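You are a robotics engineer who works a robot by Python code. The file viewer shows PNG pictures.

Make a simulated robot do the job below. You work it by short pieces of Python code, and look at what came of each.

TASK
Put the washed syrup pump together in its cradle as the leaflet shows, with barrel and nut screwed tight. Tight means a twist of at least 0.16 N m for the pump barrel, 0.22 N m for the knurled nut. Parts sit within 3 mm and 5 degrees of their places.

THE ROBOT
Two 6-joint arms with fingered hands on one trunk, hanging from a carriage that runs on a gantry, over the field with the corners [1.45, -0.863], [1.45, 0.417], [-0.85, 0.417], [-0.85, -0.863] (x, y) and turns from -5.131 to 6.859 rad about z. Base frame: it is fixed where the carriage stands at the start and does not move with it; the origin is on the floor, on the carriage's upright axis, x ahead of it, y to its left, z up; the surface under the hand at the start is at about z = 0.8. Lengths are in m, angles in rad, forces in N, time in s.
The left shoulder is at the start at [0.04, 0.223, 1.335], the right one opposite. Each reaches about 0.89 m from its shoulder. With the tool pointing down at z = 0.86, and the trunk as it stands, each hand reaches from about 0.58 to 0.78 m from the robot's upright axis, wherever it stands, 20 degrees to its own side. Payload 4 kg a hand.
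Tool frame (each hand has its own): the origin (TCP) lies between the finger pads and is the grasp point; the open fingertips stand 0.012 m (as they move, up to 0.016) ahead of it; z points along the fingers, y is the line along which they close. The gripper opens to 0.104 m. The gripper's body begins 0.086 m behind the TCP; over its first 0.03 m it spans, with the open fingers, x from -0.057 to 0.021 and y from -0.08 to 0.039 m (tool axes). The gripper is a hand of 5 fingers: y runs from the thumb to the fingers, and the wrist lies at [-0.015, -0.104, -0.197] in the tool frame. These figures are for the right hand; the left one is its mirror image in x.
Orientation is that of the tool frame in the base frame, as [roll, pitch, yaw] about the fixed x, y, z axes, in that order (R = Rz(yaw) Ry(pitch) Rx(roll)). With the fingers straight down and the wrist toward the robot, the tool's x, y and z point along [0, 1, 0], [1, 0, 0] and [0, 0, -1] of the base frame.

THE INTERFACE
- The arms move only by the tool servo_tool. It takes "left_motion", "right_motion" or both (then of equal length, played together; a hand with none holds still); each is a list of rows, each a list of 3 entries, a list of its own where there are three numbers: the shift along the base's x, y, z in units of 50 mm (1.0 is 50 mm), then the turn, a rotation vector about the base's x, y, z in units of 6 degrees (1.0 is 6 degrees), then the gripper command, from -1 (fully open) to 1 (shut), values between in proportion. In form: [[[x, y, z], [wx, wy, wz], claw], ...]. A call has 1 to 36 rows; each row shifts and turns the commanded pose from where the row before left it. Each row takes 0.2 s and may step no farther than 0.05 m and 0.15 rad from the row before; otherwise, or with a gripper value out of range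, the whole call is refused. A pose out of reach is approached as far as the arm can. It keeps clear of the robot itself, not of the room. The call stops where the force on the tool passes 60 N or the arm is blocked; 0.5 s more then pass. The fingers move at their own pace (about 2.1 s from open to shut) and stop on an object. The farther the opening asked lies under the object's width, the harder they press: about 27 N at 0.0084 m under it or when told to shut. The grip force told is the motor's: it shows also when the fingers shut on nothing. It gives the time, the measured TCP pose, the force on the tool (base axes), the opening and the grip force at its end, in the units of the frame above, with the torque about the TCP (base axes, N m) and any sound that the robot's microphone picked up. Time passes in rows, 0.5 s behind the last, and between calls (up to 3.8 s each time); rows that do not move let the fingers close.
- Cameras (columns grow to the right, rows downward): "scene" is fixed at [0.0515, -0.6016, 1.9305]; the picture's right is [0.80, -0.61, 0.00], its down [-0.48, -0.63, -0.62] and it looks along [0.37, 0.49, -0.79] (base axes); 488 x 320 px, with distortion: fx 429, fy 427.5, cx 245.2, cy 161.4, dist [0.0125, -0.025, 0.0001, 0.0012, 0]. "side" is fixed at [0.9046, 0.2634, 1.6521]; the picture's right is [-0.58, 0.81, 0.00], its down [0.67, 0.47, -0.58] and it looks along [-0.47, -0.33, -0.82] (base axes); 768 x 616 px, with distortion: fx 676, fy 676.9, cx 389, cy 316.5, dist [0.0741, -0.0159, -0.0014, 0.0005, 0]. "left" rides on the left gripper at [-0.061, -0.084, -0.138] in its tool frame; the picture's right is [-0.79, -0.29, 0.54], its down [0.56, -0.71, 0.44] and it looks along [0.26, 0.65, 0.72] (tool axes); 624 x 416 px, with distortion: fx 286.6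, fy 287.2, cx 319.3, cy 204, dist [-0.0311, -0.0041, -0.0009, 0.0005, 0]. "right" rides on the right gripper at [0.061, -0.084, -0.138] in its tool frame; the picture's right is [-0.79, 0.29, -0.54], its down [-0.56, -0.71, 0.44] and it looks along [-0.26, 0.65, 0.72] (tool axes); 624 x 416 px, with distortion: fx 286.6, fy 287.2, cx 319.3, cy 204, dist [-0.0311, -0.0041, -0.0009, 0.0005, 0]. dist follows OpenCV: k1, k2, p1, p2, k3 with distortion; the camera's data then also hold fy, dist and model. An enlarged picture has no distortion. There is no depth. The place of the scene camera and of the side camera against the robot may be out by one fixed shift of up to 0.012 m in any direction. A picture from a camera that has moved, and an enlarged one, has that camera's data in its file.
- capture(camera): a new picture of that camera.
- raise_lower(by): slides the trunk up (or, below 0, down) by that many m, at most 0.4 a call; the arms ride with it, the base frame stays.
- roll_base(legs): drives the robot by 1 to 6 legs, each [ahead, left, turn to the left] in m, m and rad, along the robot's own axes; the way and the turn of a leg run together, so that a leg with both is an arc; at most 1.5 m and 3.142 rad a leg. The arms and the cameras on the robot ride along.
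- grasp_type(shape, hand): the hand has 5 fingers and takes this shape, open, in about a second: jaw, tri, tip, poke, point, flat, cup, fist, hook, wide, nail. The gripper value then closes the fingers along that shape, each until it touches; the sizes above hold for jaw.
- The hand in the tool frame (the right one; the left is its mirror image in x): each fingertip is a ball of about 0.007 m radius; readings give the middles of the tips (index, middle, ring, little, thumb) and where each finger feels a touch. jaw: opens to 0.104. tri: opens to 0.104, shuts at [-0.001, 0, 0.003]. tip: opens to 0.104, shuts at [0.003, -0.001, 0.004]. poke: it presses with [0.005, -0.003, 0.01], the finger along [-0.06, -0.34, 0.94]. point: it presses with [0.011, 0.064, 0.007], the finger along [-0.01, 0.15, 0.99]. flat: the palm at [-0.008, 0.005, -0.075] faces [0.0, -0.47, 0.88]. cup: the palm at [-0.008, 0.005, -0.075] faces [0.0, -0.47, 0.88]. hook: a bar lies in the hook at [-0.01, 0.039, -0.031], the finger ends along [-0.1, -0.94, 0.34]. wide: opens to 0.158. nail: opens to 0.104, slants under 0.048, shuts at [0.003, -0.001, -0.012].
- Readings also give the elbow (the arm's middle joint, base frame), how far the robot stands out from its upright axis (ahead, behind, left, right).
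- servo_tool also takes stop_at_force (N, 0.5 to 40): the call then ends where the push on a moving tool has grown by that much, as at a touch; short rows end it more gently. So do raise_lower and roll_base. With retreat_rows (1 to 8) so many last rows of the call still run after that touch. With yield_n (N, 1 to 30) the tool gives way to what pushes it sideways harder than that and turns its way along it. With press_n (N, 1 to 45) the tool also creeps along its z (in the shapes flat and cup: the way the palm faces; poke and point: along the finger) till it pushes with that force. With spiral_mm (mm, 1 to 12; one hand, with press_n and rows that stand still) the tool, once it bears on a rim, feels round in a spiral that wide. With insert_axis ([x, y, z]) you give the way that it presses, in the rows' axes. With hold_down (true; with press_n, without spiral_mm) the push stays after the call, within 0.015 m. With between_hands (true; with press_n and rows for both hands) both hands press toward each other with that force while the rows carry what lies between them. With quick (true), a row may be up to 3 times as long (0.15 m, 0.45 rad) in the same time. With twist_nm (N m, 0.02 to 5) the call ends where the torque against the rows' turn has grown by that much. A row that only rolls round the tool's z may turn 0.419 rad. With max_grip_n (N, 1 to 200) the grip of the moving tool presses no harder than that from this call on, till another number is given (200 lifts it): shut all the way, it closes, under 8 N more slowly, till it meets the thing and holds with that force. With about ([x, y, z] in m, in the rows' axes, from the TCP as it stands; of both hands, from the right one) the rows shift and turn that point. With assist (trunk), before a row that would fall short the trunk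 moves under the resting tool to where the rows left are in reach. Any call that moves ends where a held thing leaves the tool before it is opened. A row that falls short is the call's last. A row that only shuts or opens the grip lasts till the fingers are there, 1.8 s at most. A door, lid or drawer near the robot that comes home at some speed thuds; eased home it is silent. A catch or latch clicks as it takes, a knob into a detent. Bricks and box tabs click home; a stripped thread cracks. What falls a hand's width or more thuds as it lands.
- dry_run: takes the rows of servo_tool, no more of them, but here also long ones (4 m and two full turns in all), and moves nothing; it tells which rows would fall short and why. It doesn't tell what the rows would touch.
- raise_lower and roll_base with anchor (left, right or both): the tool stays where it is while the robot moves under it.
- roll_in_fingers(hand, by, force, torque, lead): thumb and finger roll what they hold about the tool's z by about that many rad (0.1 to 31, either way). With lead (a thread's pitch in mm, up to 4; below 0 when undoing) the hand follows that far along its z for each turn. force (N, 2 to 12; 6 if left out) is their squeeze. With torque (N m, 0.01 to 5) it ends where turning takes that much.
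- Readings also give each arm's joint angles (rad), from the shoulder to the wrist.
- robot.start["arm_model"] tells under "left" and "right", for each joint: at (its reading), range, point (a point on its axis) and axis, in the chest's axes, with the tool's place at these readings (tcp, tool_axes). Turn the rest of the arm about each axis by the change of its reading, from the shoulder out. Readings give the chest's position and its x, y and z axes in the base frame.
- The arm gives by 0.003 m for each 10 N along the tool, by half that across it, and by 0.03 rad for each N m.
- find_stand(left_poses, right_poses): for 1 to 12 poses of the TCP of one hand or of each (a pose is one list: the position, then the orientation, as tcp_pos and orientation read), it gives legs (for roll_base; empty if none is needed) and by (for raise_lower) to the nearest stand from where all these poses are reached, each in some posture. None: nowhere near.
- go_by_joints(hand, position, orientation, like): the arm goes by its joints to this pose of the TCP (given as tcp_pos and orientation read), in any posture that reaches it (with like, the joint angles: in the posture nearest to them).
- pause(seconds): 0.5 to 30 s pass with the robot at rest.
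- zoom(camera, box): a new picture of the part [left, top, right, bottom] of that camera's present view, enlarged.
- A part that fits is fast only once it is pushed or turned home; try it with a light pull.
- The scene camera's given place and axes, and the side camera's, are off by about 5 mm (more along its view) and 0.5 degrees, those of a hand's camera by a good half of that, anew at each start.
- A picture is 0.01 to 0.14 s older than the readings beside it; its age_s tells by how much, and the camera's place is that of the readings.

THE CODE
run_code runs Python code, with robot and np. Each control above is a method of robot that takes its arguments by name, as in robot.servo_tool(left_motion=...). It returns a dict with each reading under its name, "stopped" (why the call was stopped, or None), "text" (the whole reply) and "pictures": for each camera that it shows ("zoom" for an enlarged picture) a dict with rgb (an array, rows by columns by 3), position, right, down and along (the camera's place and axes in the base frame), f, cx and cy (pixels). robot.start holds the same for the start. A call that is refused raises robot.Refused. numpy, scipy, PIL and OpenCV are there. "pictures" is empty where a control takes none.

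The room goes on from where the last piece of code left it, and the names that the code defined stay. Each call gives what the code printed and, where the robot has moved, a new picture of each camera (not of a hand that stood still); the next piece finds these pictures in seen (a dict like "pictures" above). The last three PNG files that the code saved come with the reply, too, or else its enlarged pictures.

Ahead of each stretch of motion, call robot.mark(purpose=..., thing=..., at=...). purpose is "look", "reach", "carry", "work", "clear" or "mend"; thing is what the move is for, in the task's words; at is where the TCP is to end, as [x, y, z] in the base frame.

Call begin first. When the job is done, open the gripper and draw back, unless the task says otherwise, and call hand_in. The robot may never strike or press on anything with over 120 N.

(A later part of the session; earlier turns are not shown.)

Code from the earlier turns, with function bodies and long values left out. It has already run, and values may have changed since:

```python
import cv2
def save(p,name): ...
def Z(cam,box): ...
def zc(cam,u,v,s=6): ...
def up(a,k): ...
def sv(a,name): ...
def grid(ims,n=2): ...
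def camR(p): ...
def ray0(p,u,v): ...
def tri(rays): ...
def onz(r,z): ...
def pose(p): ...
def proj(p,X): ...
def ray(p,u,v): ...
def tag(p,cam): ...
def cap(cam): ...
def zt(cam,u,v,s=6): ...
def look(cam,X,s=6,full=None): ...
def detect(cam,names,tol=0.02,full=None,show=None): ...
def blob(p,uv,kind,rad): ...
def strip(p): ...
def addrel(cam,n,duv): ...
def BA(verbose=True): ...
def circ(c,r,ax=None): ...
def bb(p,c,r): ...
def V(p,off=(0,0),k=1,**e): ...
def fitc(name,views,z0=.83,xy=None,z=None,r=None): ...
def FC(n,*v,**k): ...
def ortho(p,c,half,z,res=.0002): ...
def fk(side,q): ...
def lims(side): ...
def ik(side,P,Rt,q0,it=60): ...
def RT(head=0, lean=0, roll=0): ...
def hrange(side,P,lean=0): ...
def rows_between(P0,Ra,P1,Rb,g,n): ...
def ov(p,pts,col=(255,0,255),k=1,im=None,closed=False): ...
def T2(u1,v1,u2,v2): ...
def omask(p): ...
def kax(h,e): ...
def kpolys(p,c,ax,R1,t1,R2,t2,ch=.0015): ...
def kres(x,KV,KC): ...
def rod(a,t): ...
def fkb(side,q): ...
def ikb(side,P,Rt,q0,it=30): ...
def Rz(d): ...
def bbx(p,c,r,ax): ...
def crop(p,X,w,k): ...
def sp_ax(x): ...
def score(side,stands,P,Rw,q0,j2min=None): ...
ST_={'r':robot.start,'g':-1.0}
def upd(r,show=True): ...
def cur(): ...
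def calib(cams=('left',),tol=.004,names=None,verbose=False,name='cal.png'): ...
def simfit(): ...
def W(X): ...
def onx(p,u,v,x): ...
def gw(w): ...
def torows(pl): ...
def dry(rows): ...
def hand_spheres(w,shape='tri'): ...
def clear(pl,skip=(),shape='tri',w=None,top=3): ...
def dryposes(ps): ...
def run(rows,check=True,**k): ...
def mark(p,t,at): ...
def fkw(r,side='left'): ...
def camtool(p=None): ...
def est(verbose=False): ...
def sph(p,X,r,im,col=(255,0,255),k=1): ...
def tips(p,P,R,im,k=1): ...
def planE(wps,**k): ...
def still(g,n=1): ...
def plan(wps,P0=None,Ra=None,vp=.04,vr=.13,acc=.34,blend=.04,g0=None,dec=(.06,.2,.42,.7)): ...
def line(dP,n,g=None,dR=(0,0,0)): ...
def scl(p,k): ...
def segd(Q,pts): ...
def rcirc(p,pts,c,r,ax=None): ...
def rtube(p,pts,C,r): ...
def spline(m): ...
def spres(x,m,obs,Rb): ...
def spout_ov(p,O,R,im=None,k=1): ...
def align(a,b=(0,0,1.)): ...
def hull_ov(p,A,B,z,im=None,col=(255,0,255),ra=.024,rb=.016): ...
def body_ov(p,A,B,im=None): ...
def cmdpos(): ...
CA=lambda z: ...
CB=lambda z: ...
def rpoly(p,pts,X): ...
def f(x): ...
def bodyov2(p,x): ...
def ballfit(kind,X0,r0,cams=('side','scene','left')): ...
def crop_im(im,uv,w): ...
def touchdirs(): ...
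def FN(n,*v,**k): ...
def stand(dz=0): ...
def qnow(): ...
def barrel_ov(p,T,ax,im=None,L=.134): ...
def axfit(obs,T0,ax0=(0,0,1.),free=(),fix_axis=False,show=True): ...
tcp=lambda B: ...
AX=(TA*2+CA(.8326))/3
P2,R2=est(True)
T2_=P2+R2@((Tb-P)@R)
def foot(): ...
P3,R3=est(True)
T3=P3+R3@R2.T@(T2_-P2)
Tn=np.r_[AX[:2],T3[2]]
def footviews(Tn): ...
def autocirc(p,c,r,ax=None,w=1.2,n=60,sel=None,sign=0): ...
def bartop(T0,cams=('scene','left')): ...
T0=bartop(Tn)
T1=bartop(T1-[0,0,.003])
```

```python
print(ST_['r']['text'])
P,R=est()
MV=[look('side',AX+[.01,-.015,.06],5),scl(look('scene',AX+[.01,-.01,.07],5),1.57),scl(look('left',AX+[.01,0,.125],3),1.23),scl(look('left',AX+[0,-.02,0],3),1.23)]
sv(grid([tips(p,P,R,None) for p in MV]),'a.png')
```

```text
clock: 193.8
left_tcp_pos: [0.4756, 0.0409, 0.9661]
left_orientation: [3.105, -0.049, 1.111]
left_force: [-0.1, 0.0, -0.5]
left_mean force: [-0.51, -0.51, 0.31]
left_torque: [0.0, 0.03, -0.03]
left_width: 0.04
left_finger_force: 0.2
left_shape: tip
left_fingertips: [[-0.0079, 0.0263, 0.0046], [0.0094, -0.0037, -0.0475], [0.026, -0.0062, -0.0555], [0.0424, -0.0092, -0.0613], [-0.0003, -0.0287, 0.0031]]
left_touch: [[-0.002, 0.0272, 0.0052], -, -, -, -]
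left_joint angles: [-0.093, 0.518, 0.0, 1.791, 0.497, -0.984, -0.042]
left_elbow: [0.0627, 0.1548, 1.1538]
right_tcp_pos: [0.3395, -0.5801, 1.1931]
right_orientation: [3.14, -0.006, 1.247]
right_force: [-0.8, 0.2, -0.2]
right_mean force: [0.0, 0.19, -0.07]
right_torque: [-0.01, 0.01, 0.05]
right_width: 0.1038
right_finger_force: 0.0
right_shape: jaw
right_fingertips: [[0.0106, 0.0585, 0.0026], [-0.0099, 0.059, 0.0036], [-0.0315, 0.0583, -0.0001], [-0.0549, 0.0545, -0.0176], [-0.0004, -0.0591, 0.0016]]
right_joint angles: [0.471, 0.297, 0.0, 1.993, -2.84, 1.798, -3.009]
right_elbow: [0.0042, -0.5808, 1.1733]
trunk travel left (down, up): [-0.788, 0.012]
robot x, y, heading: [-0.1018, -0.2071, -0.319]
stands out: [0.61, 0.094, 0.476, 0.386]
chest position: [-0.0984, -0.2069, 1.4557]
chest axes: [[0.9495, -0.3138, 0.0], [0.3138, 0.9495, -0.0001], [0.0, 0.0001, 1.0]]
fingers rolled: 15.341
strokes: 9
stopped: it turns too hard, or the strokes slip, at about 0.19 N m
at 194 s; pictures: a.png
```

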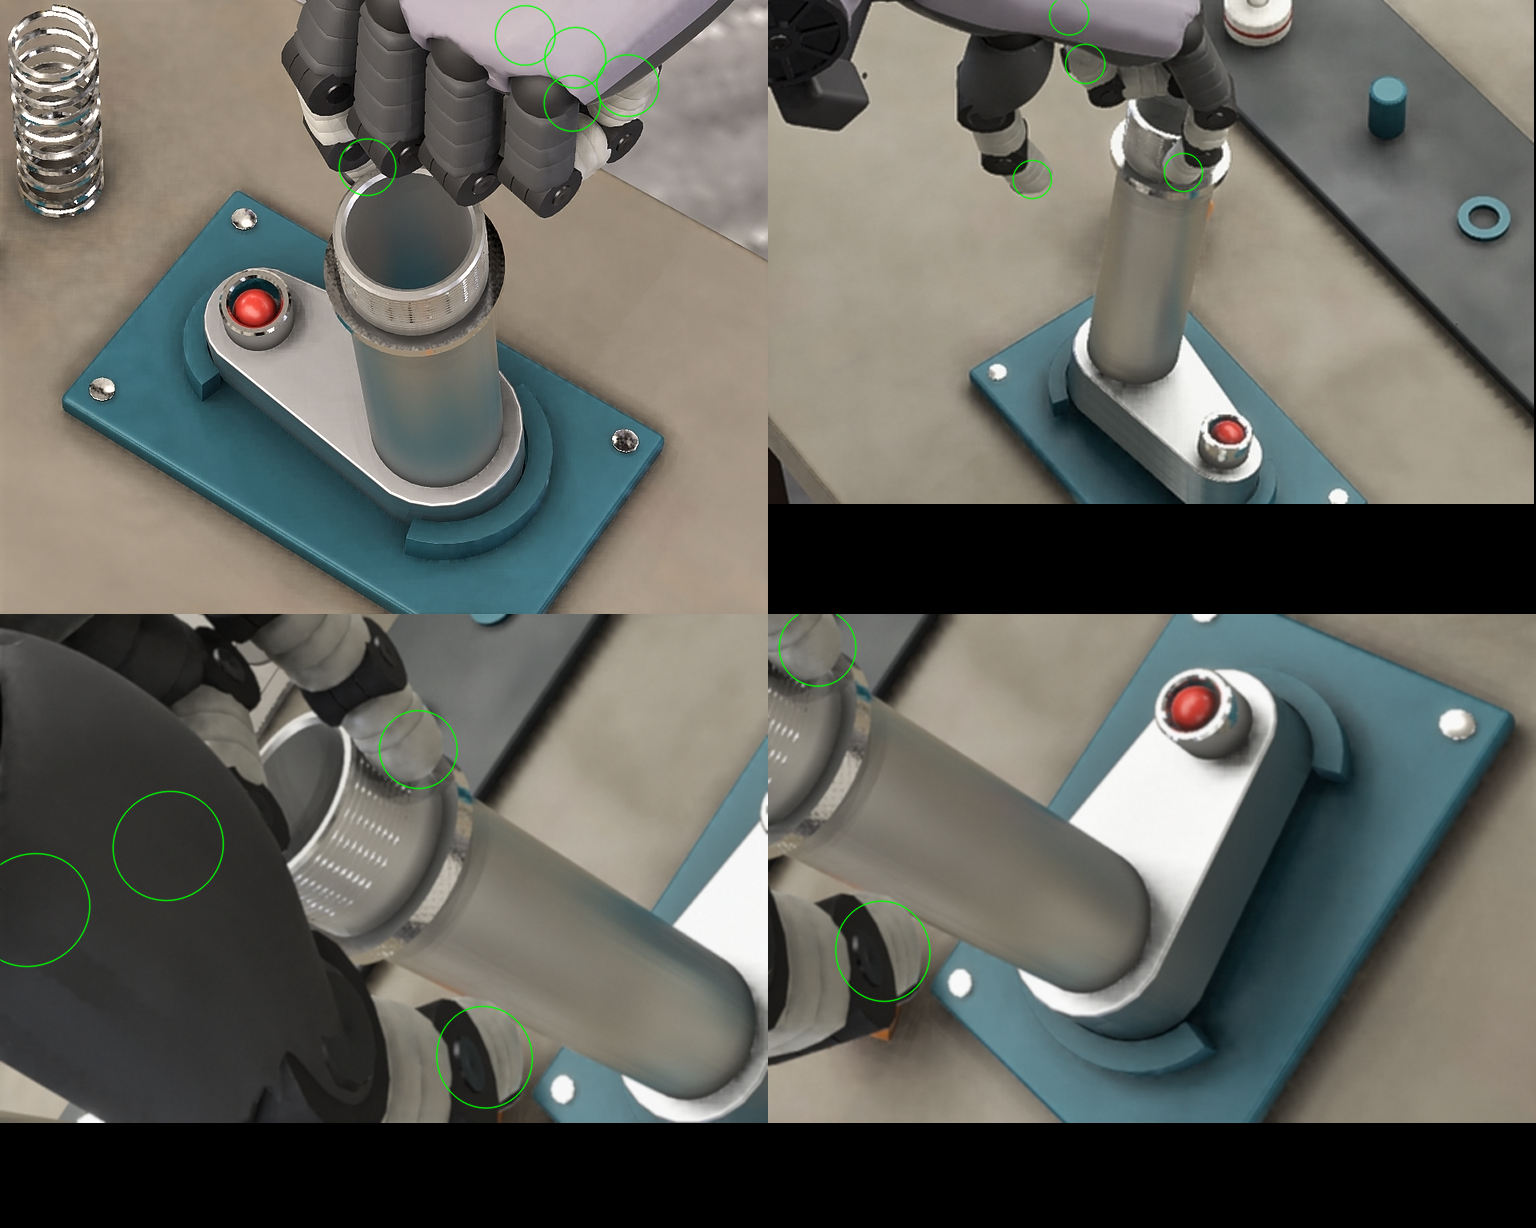

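```python
ob=[(MV[0],(0,0),(0,.0154),[(346,228),(360,265),(410,289),(455,272),(473,232),(385,177)]),(MV[0],(0,0),(.134,.0185),[(376,445),(400,477),(440,487),(480,472),(502,435)]),
(MV[1],(768,0),(.134,.0185),[(1089,350),(1105,375),(1140,385),(1170,375)]),(MV[1],(768,0),('side',0,.134,.0185),[(1113,210),(1098,295),(1202,210),(1187,300)]),
(MV[3],(768,614),(.134,.0185),[(1150,915),(1135,965),(1095,990),(1055,982),(1135,870)]),(MV[2],(0,614),(0,.0154),[(343,740),(333,800),(300,850),(315,722)])]
Tb,ab,_=axfit(ob,AX+[.03,0,.134],ax0=(.2,0,1)); print('in tool',(Tb-P)@R*1000)
d=np.r_[AX[:2],0]-np.r_[Tb[:2],0]; d[1]=0; d[0]-=.002
mark('mend','pump barrel',P+d); ST_['g']=gw(.040)
pl=plan([(P+d,R)],P,R,vp=.0035,acc=.4,dec=(.5,.6,.8)); print(len(pl),d)
r=run(torows(pl),stop_at_force=6); touchdirs(); P,R=est(True)
MV=[look('side',AX+[.0,-.015,.06],5),scl(look('scene',AX+[.0,-.01,.07],5),1.57),scl(look('left',AX+[0,-.02,0],3),1.23)]
sv(grid([barrel_ov(p,AX+[0,0,.134],np.array([0,0,1.]),tips(p,P,R,None)) for p in MV]),'a.png')
```

```text
top [0.5105 0.0439 0.9686] axis deg [11.39  0.31] {} rms 0.72
   [('si', -0.03, 0.25), ('si', -0.06, 0.49), ('sc', 0.14, 0.49), ('sc', -1.49, 0.6), ('le', -0.29, 0.38), ('le', 0.01, 0.34)]
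in tool [17.5679 29.6762 -1.3436]
13 [-0.0322  0.      0.    ]
t 196.6 stopped None | P [0.4448 0.0416 0.967 ] head -26.4 z [ 0.055  0.028 -0.998] F [-0.5, -0.8, 0.0] T [0.01, 0.02, -0.01] w 0.0392 gf 0.0
    left_touch: [[-0.0019, 0.0275, 0.0041], -, -, -, -]
    left joints allow a turn about the tool's z of: [1.92, -2.443]
0 touch [-1.9 27.5  4.1] offset [ 6.   1.2 -0.5] down deg -5.0
read [0.4448 0.0416 0.967 ] fk [0.446  0.0411 0.9673] cam [0.4441 0.041  0.966 ]
at 197 s; pictures: scene, left, side, a.png
```

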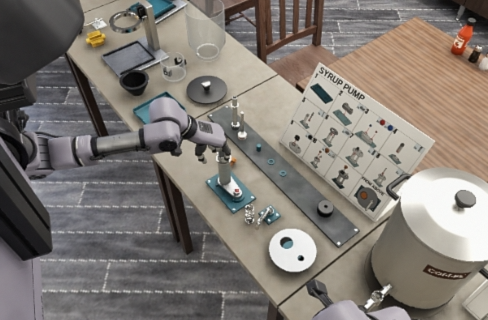

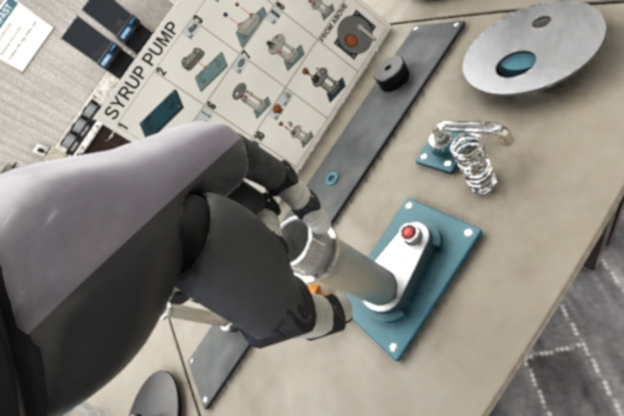

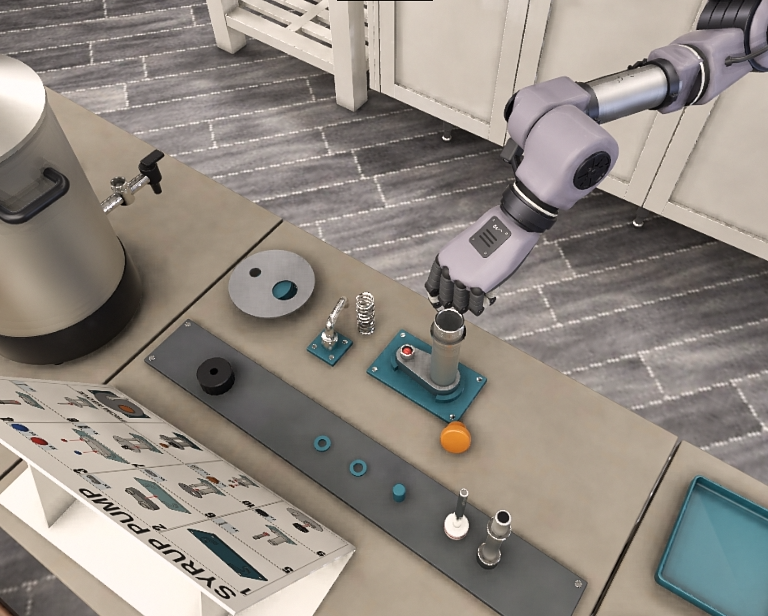

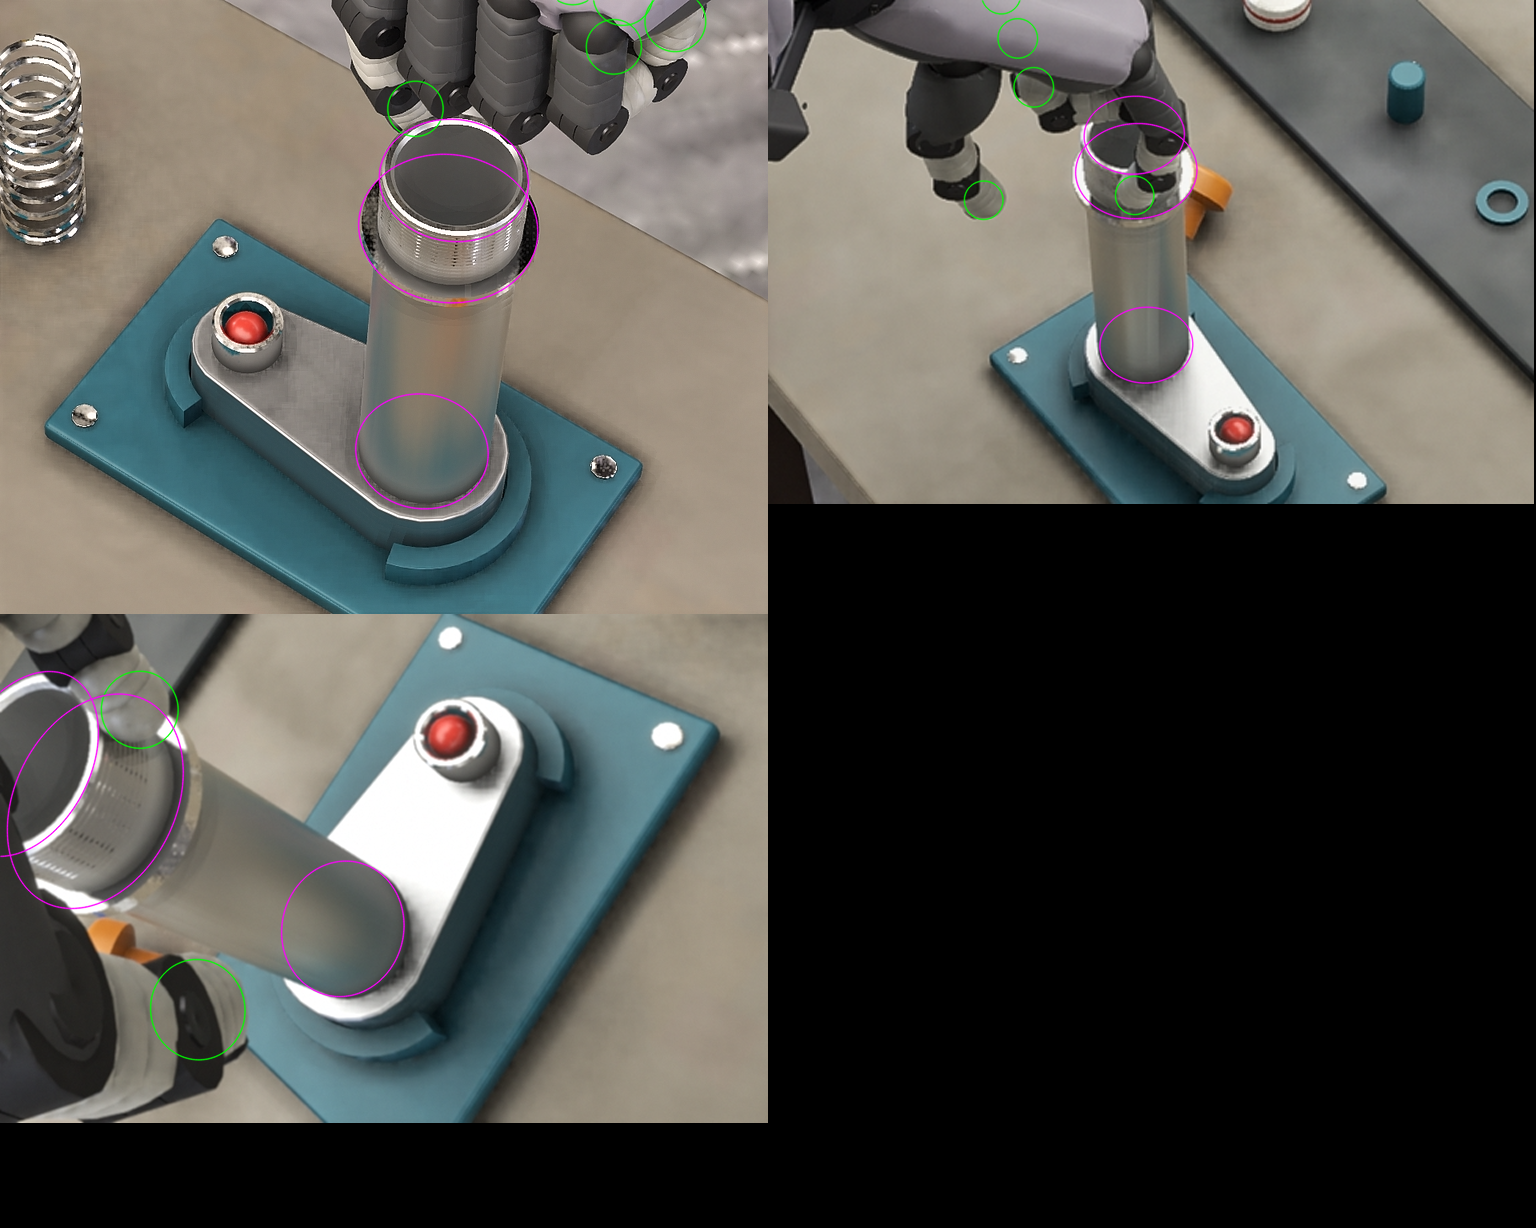

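```python
P,R=est(); C=cmdpos(); Rb=RT(25)
pl=plan([(P+[-.003,-.004,.002],R),(P+[-.003,-.004,.04],R),(np.r_[AX[:2],.998],Rb)],C,R,vp=.015,blend=.012); print(len(pl))
r=run(torows(pl)); r=upd(robot.grasp_type(shape='tri',hand='left')); ST_['g']=-1.0
calib(('left',),names=['c1','c2','c3','p3','p4'],name=None); P,R=est(True)
T1=bartop(AX+[0,0,.134]); print('top rel',(T1-AX)*1000); sv(grid(footviews(np.r_[AX[:2],AX[2]+.134]),3),'a.png')
```

```text
14
t 199.4 stopped None | P [0.4808 0.0438 0.9985] head 25.1 z [-0.003  0.004 -1.   ] F [-0.6, 0.1, -0.4] T [0.0, 0.02, 0.04] w 0.0393 gf 0.0
    left joints allow a turn about the tool's z of: [2.618, -1.396]
t 200.3 stopped None | P [0.4806 0.0438 0.9983] head 25.0 z [-0.003  0.005 -1.   ] F [0.4, 0.5, -0.4] T [-0.01, 0.01, 0.02] w 0.0931 gf 0.1
le c1 [-0.2 -0.1]; le c2 [-0.3 -0.1]; le c3 [-0.1 -0.2]; le p3 [-0.2 -0. ]; le p4 [-0.1  0.1]; 
resid mm rms 0.09 [('r3', 'scene', None, np.float64(0.48)), ('blue', 'scene', None, np.float64(0.25)), ('c4', 'left', ('left', 3), np.float64(0.23)), ('p3', 'scene', None, np.float64(0.19)), ('c4', 'left', ('left', 15), np.float64(0.18))]
read [0.4806 0.0438 0.9983] fk [0.481  0.0434 0.9984] cam [0.4801 0.0438 0.9967]
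top [0.4783 0.0427 0.9674] axis deg [-0. -0.] {} rms 0.22
   [('sc', 0.0, 0.21), ('le', 0.06, 0.23)]
top rel [ -2.0128  -0.722  135.2267]
at 203 s; pictures: scene, left, side, a.png
```

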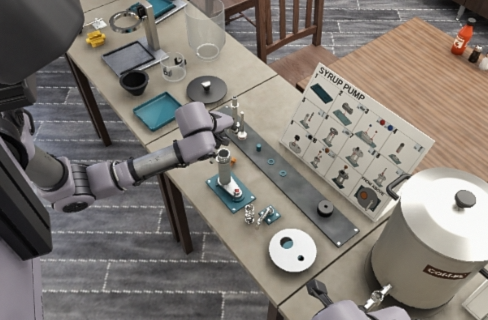

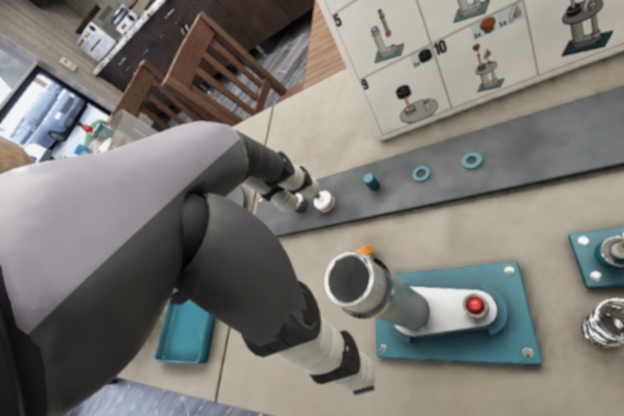

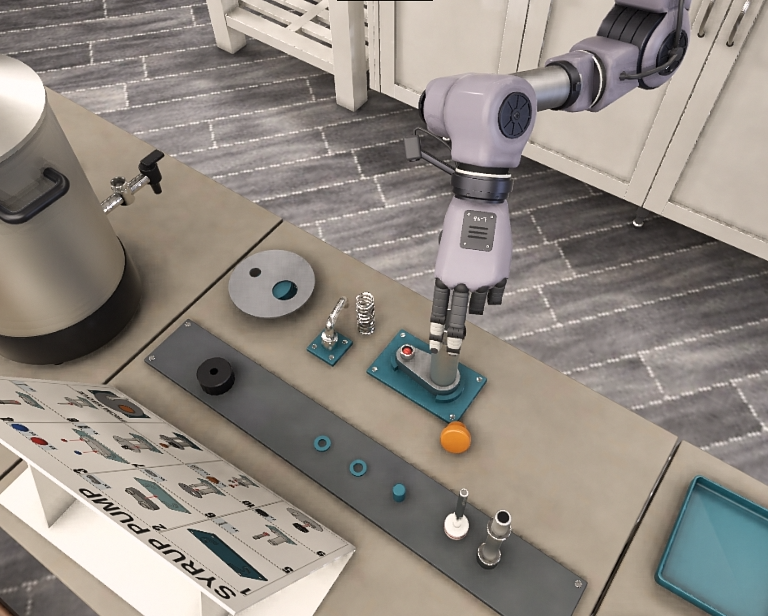

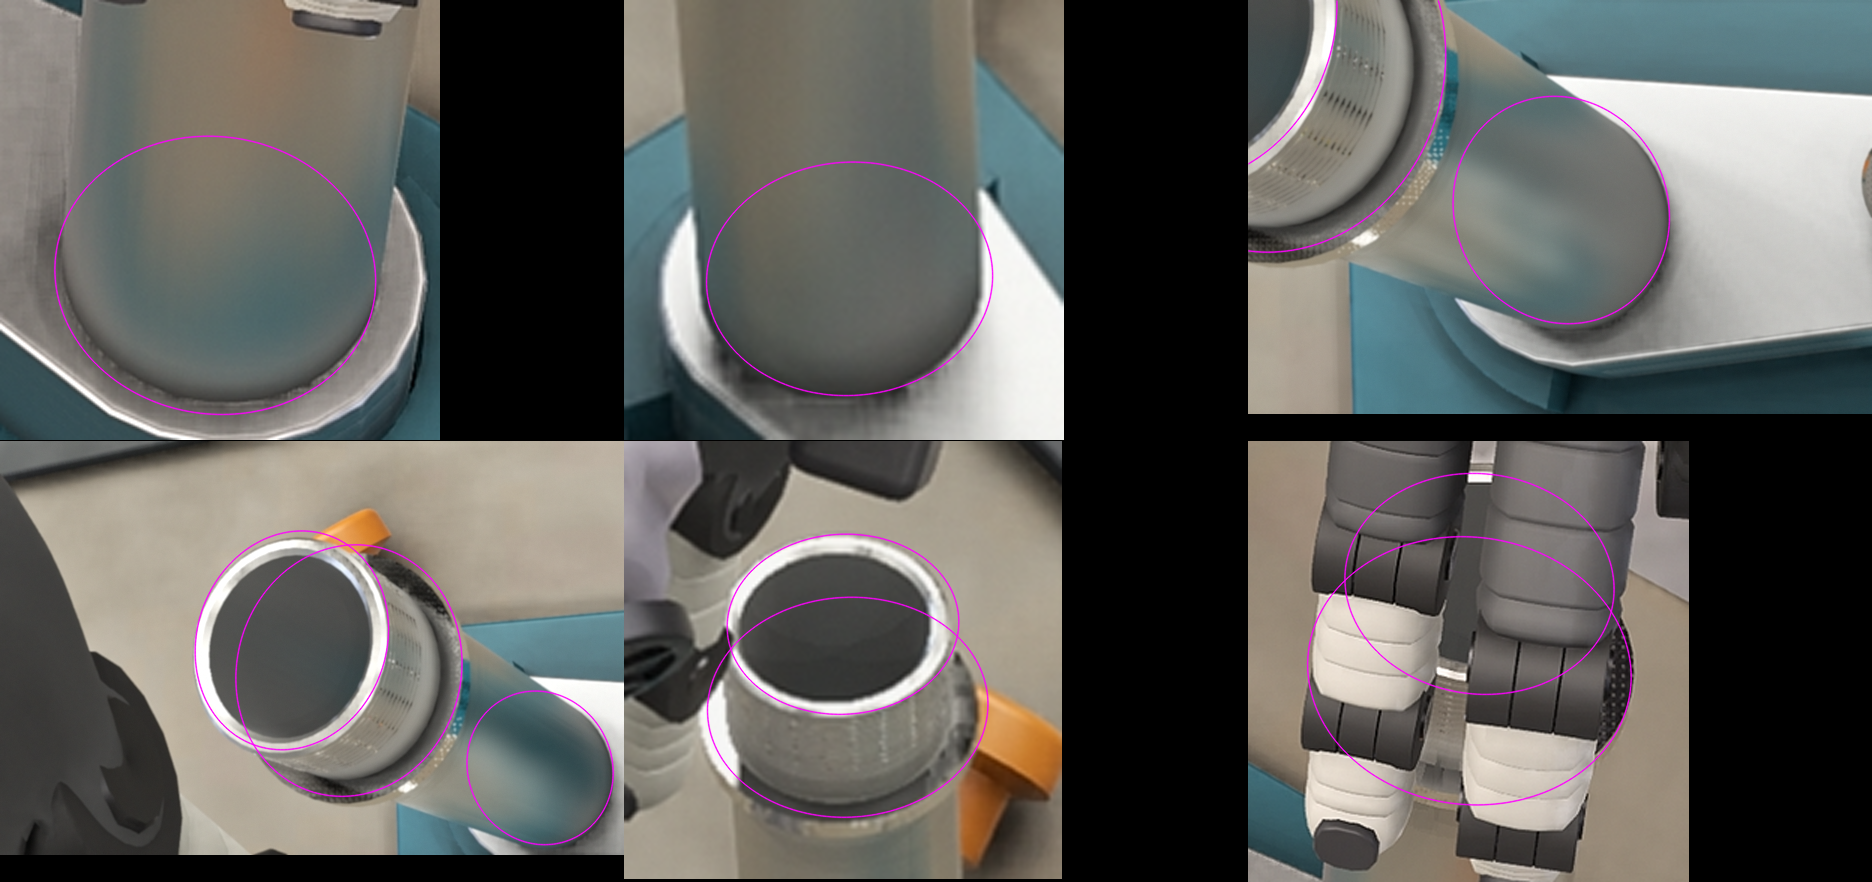

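```python
P,R=est(); C=cmdpos(); Rb=RT(25)
Pb=T1+[0,0,-.007]-Rb@[.0008,-.001,0]
mark('work','pump barrel',Pb); ST_['g']=gw(.047)
pl=plan([(Pb,Rb)],P*.4+C*.6,R,vp=.009,dec=(.3,.6)); print(len(pl))
r=run(torows(pl)+still(1.0,2),stop_at_force=6,max_grip_n=18); print(r['left_fingertips']); touchdirs()
calib(('left',),names=['c1','c2','c3','p3','p4'],name=None); P,R=est(True); print(Pb)
T2_=bartop(T1); print('moved',(T2_-T1)*1000,'in tool',(T2_-P)@R*1000); sv(grid(footviews(T1),3),'a.png')
```

```text
8
t 208.5 stopped None | P [0.4789 0.0433 0.9616] head 25.0 z [ 0.004 -0.    -1.   ] F [0.5, 0.5, 0.2] T [-0.04, 0.01, 0.03] w 0.0304 gf 12.9
    left_mean force: [0.68, 0.32, 0.18]
    left_touch: [[-0.0072, 0.0169, 0.0035], [0.0076, 0.016, 0.003], -, -, [0.0, -0.0194, 0.0033]]
    left joints allow a turn about the tool's z of: [2.793, -1.745]
[[-0.0065, 0.0208, 0.0041], [0.0101, 0.0201, 0.0033], [0.0258, -0.007, -0.0579], [0.0421, -0.0099, -0.0652], [-0.0005, -0.0249, 0.0024]]
0 touch [-7.2 16.9  3.5] offset [-0.7 -3.9 -0.6] down deg -9.0
1 touch [ 7.6 16.   3. ] offset [-2.5 -4.1 -0.3] down deg -4.0
4 touch [  0.  -19.4   3.3] offset [0.5 5.5 0.9] down deg 9.0
le c1 [-0.5 -0.3]; le c2 [-0.6 -0.1]; le c3 [-0.8 -0.4]; le p3 [-0.2 -0.2]; le p4 [-0.3 -0.3]; 
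resid mm rms 0.09 [('r3', 'scene', None, np.float64(0.47)), ('blue', 'scene', None, np.float64(0.24)), ('c4', 'left', ('left', 3), np.float64(0.22)), ('p3', 'scene', None, np.float64(0.2)), ('c4', 'left', ('left', 15), np.float64(0.18))]
read [0.4789 0.0433 0.9616] fk [0.48   0.0431 0.9622] cam [0.4792 0.0428 0.9615]
[0.4795 0.0423 0.9604]
top [0.4767 0.0382 0.9732] axis deg [ 0. -0.] {} rms 0.4
   [('sc', 0.17, 0.4), ('le', -0.07, 0.37)]
moved [-1.5848 -4.4936  5.7822] in tool [ -3.2244  -4.2026 -11.7061]
at 208 s; pictures: scene, left, side, a.png
```

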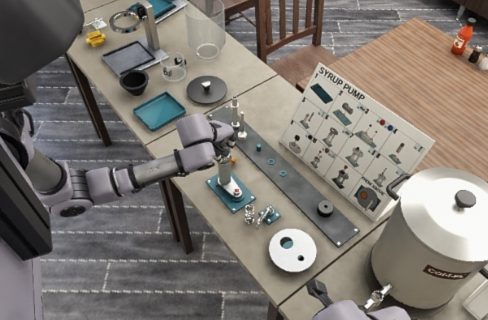

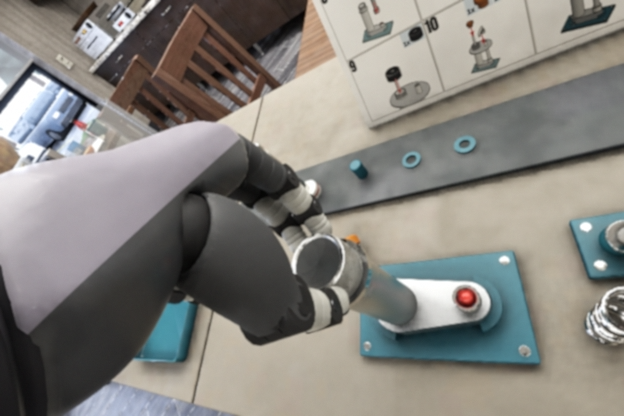

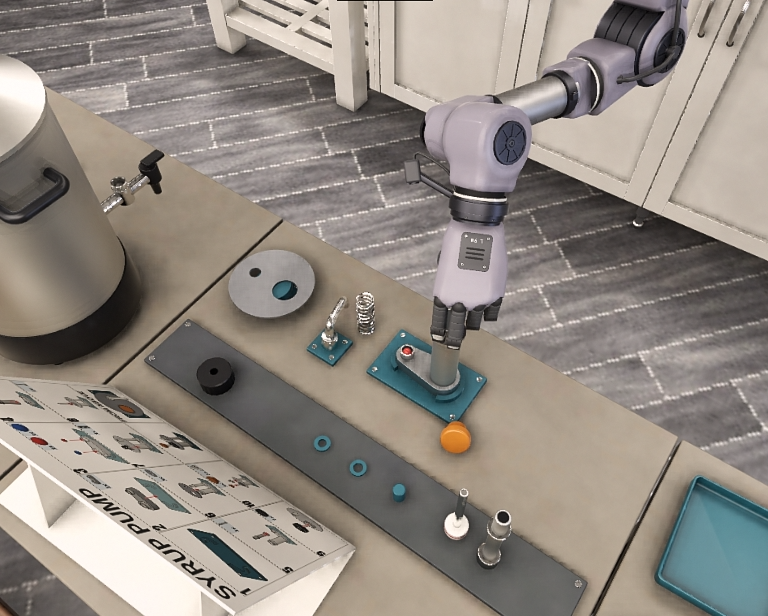

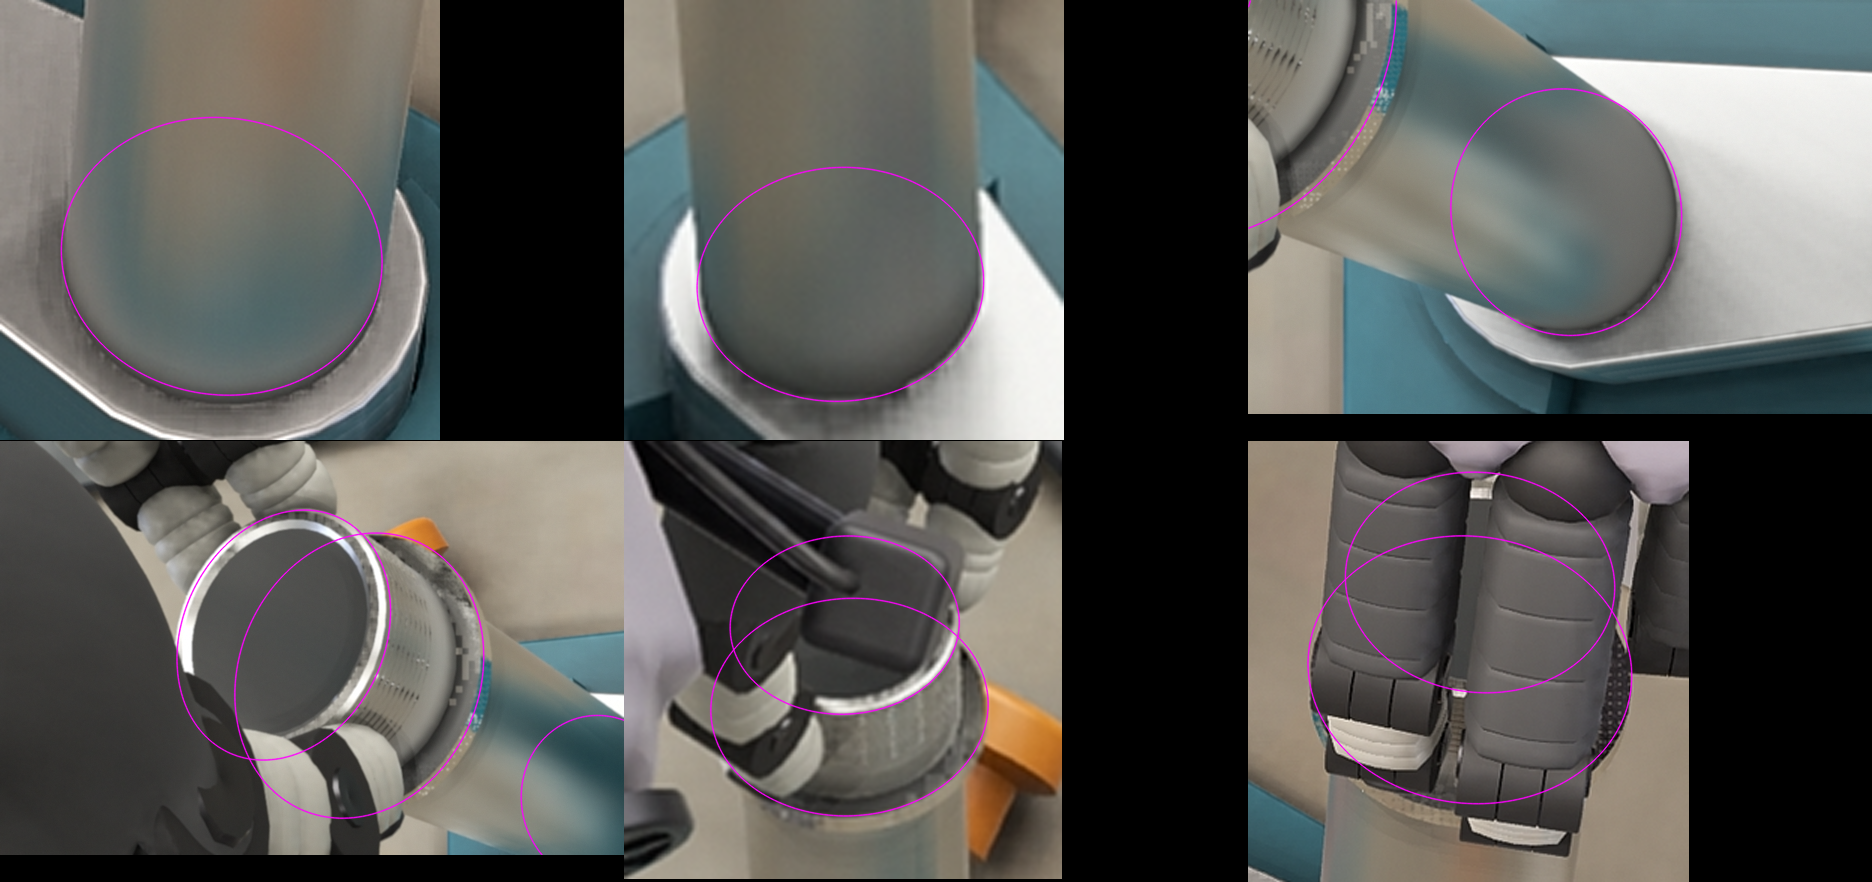

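```python
P,R=est(); ab_=(R@[-.0004,-.001,0]*[1,1,0]).tolist()
def turnrows(a,n,dz=0): return line([0,0,dz],n,dR=(0,0,-a))
r=run(turnrows(1.5,30,-.00036),twist_nm=0.2,about=ab_); touchdirs(); print(r['left_fingertips'])
r=upd(robot.pause(seconds=.5)); 
calib(('left',),names=['c1','c2','c3','p3','p4'],name=None); P,R=est(True); sv(grid(footviews(T1),3),'a.png')
```

```text
t 210.1 stopped stopped in row 5 (left hand): the torque grew by the amount asked; the commanded pose is now the measured one | P [0.4793 0.0433 0.9616] head 14.2 z [ 0.004  0.001 -1.   ] F [1.7, 1.0, 0.0] T [-0.02, -0.04, 0.17] w 0.0285 gf 17.9
    left_touch: [[-0.0043, 0.018, 0.0038], [0.0083, 0.0166, 0.0032], -, -, [-0.002, -0.0181, 0.0029]]
    left joints allow a turn about the tool's z of: [2.618, -1.92]
    stopped in row 5 (left hand): the torque grew by the amount asked; the commanded pose is now the measured one
0 touch [-4.3 18.   3.8] offset [ 3.2 -3.4 -0.8] down deg -10.0
1 touch [ 8.3 16.6  3.2] offset [-1.8 -3.5 -0.1] down deg -1.0
4 touch [ -2.  -18.1   2.9] offset [0.1 5.2 0.8] down deg 9.0
[[-0.0075, 0.0214, 0.0046], [0.0101, 0.0201, 0.0033], [0.027, -0.0048, -0.066], [0.0433, -0.0057, -0.0711], [-0.0021, -0.0233, 0.0021]]
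t 210.6 stopped None | P [0.4793 0.0432 0.9616] head 14.2 z [ 0.004  0.001 -1.   ] F [1.0, 1.8, -0.6] T [0.02, -0.03, 0.24] w 0.0284 gf 18.2
    left_mean force: [1.14, 1.97, 0.06]
    left_touch: [[-0.0049, 0.0183, 0.0047], [0.0074, 0.0158, 0.0042], -, -, [-0.0016, -0.0179, 0.0025]]
le c1 [1.3 0.7]; le c2 [1.4 0.8]; le c3 [1.2 1. ]; le p3 [1.4 0.5]; le p4 [1.4 0.6]; 
resid mm rms 0.09 [('r3', 'scene', None, np.float64(0.49)), ('blue', 'scene', None, np.float64(0.24)), ('c4', 'left', ('left', 3), np.float64(0.22)), ('p3', 'scene', None, np.float64(0.2)), ('c4', 'left', ('left', 15), np.float64(0.18))]
read [0.4793 0.0432 0.9616] fk [0.4804 0.0426 0.9626] cam [0.4795 0.0426 0.9612]
at 211 s; pictures: scene, left, side, a.png
```

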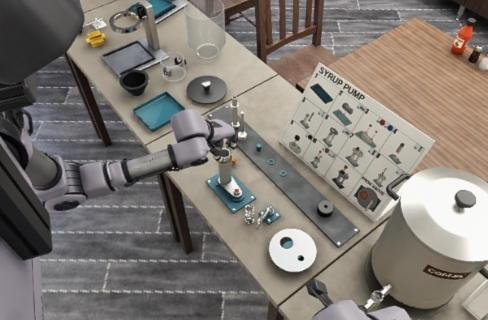

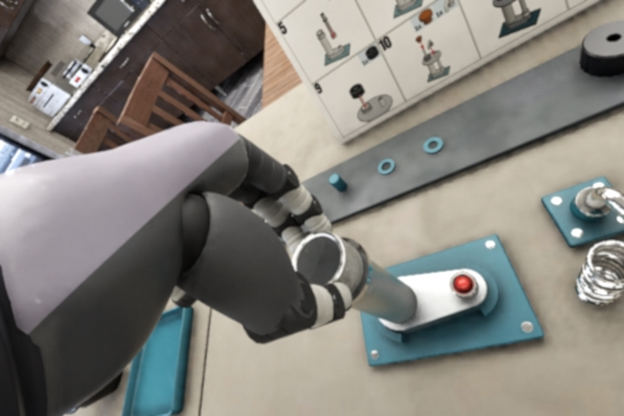

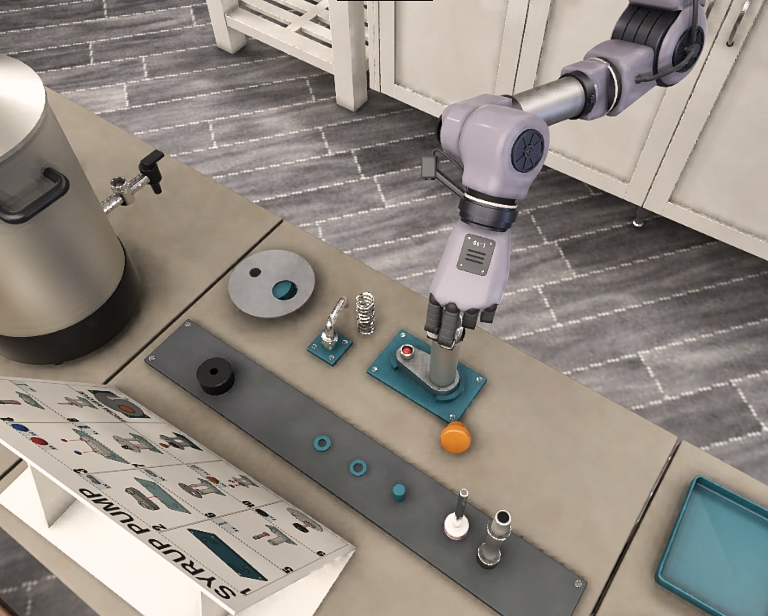

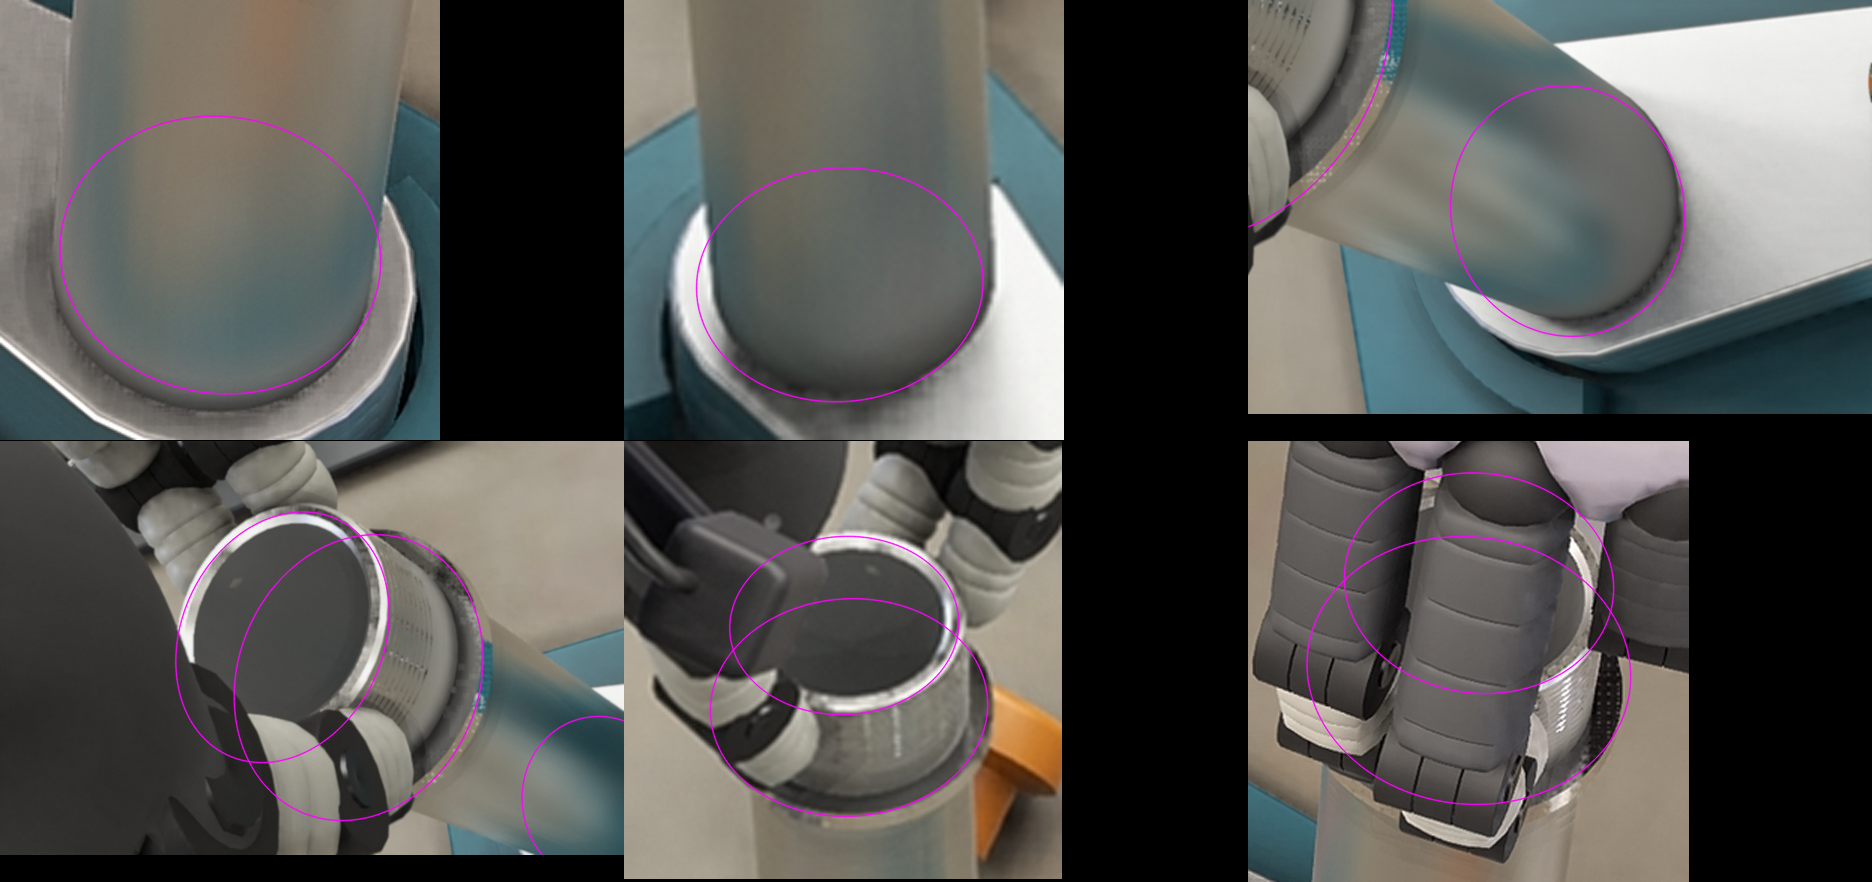

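```python
X=W([.649,.217,.885]); RV=[look('side',X,6),scl(look('scene',X,6),1.57)]
Xt=W([.649,.217,.935]); RV+=[crop(RV[0],Xt,300,2),crop(look('scene',Xt,6),Xt,150,4)]
sv(grid(RV),'a.png')
```

```text
at 211 s; pictures: a.png
```

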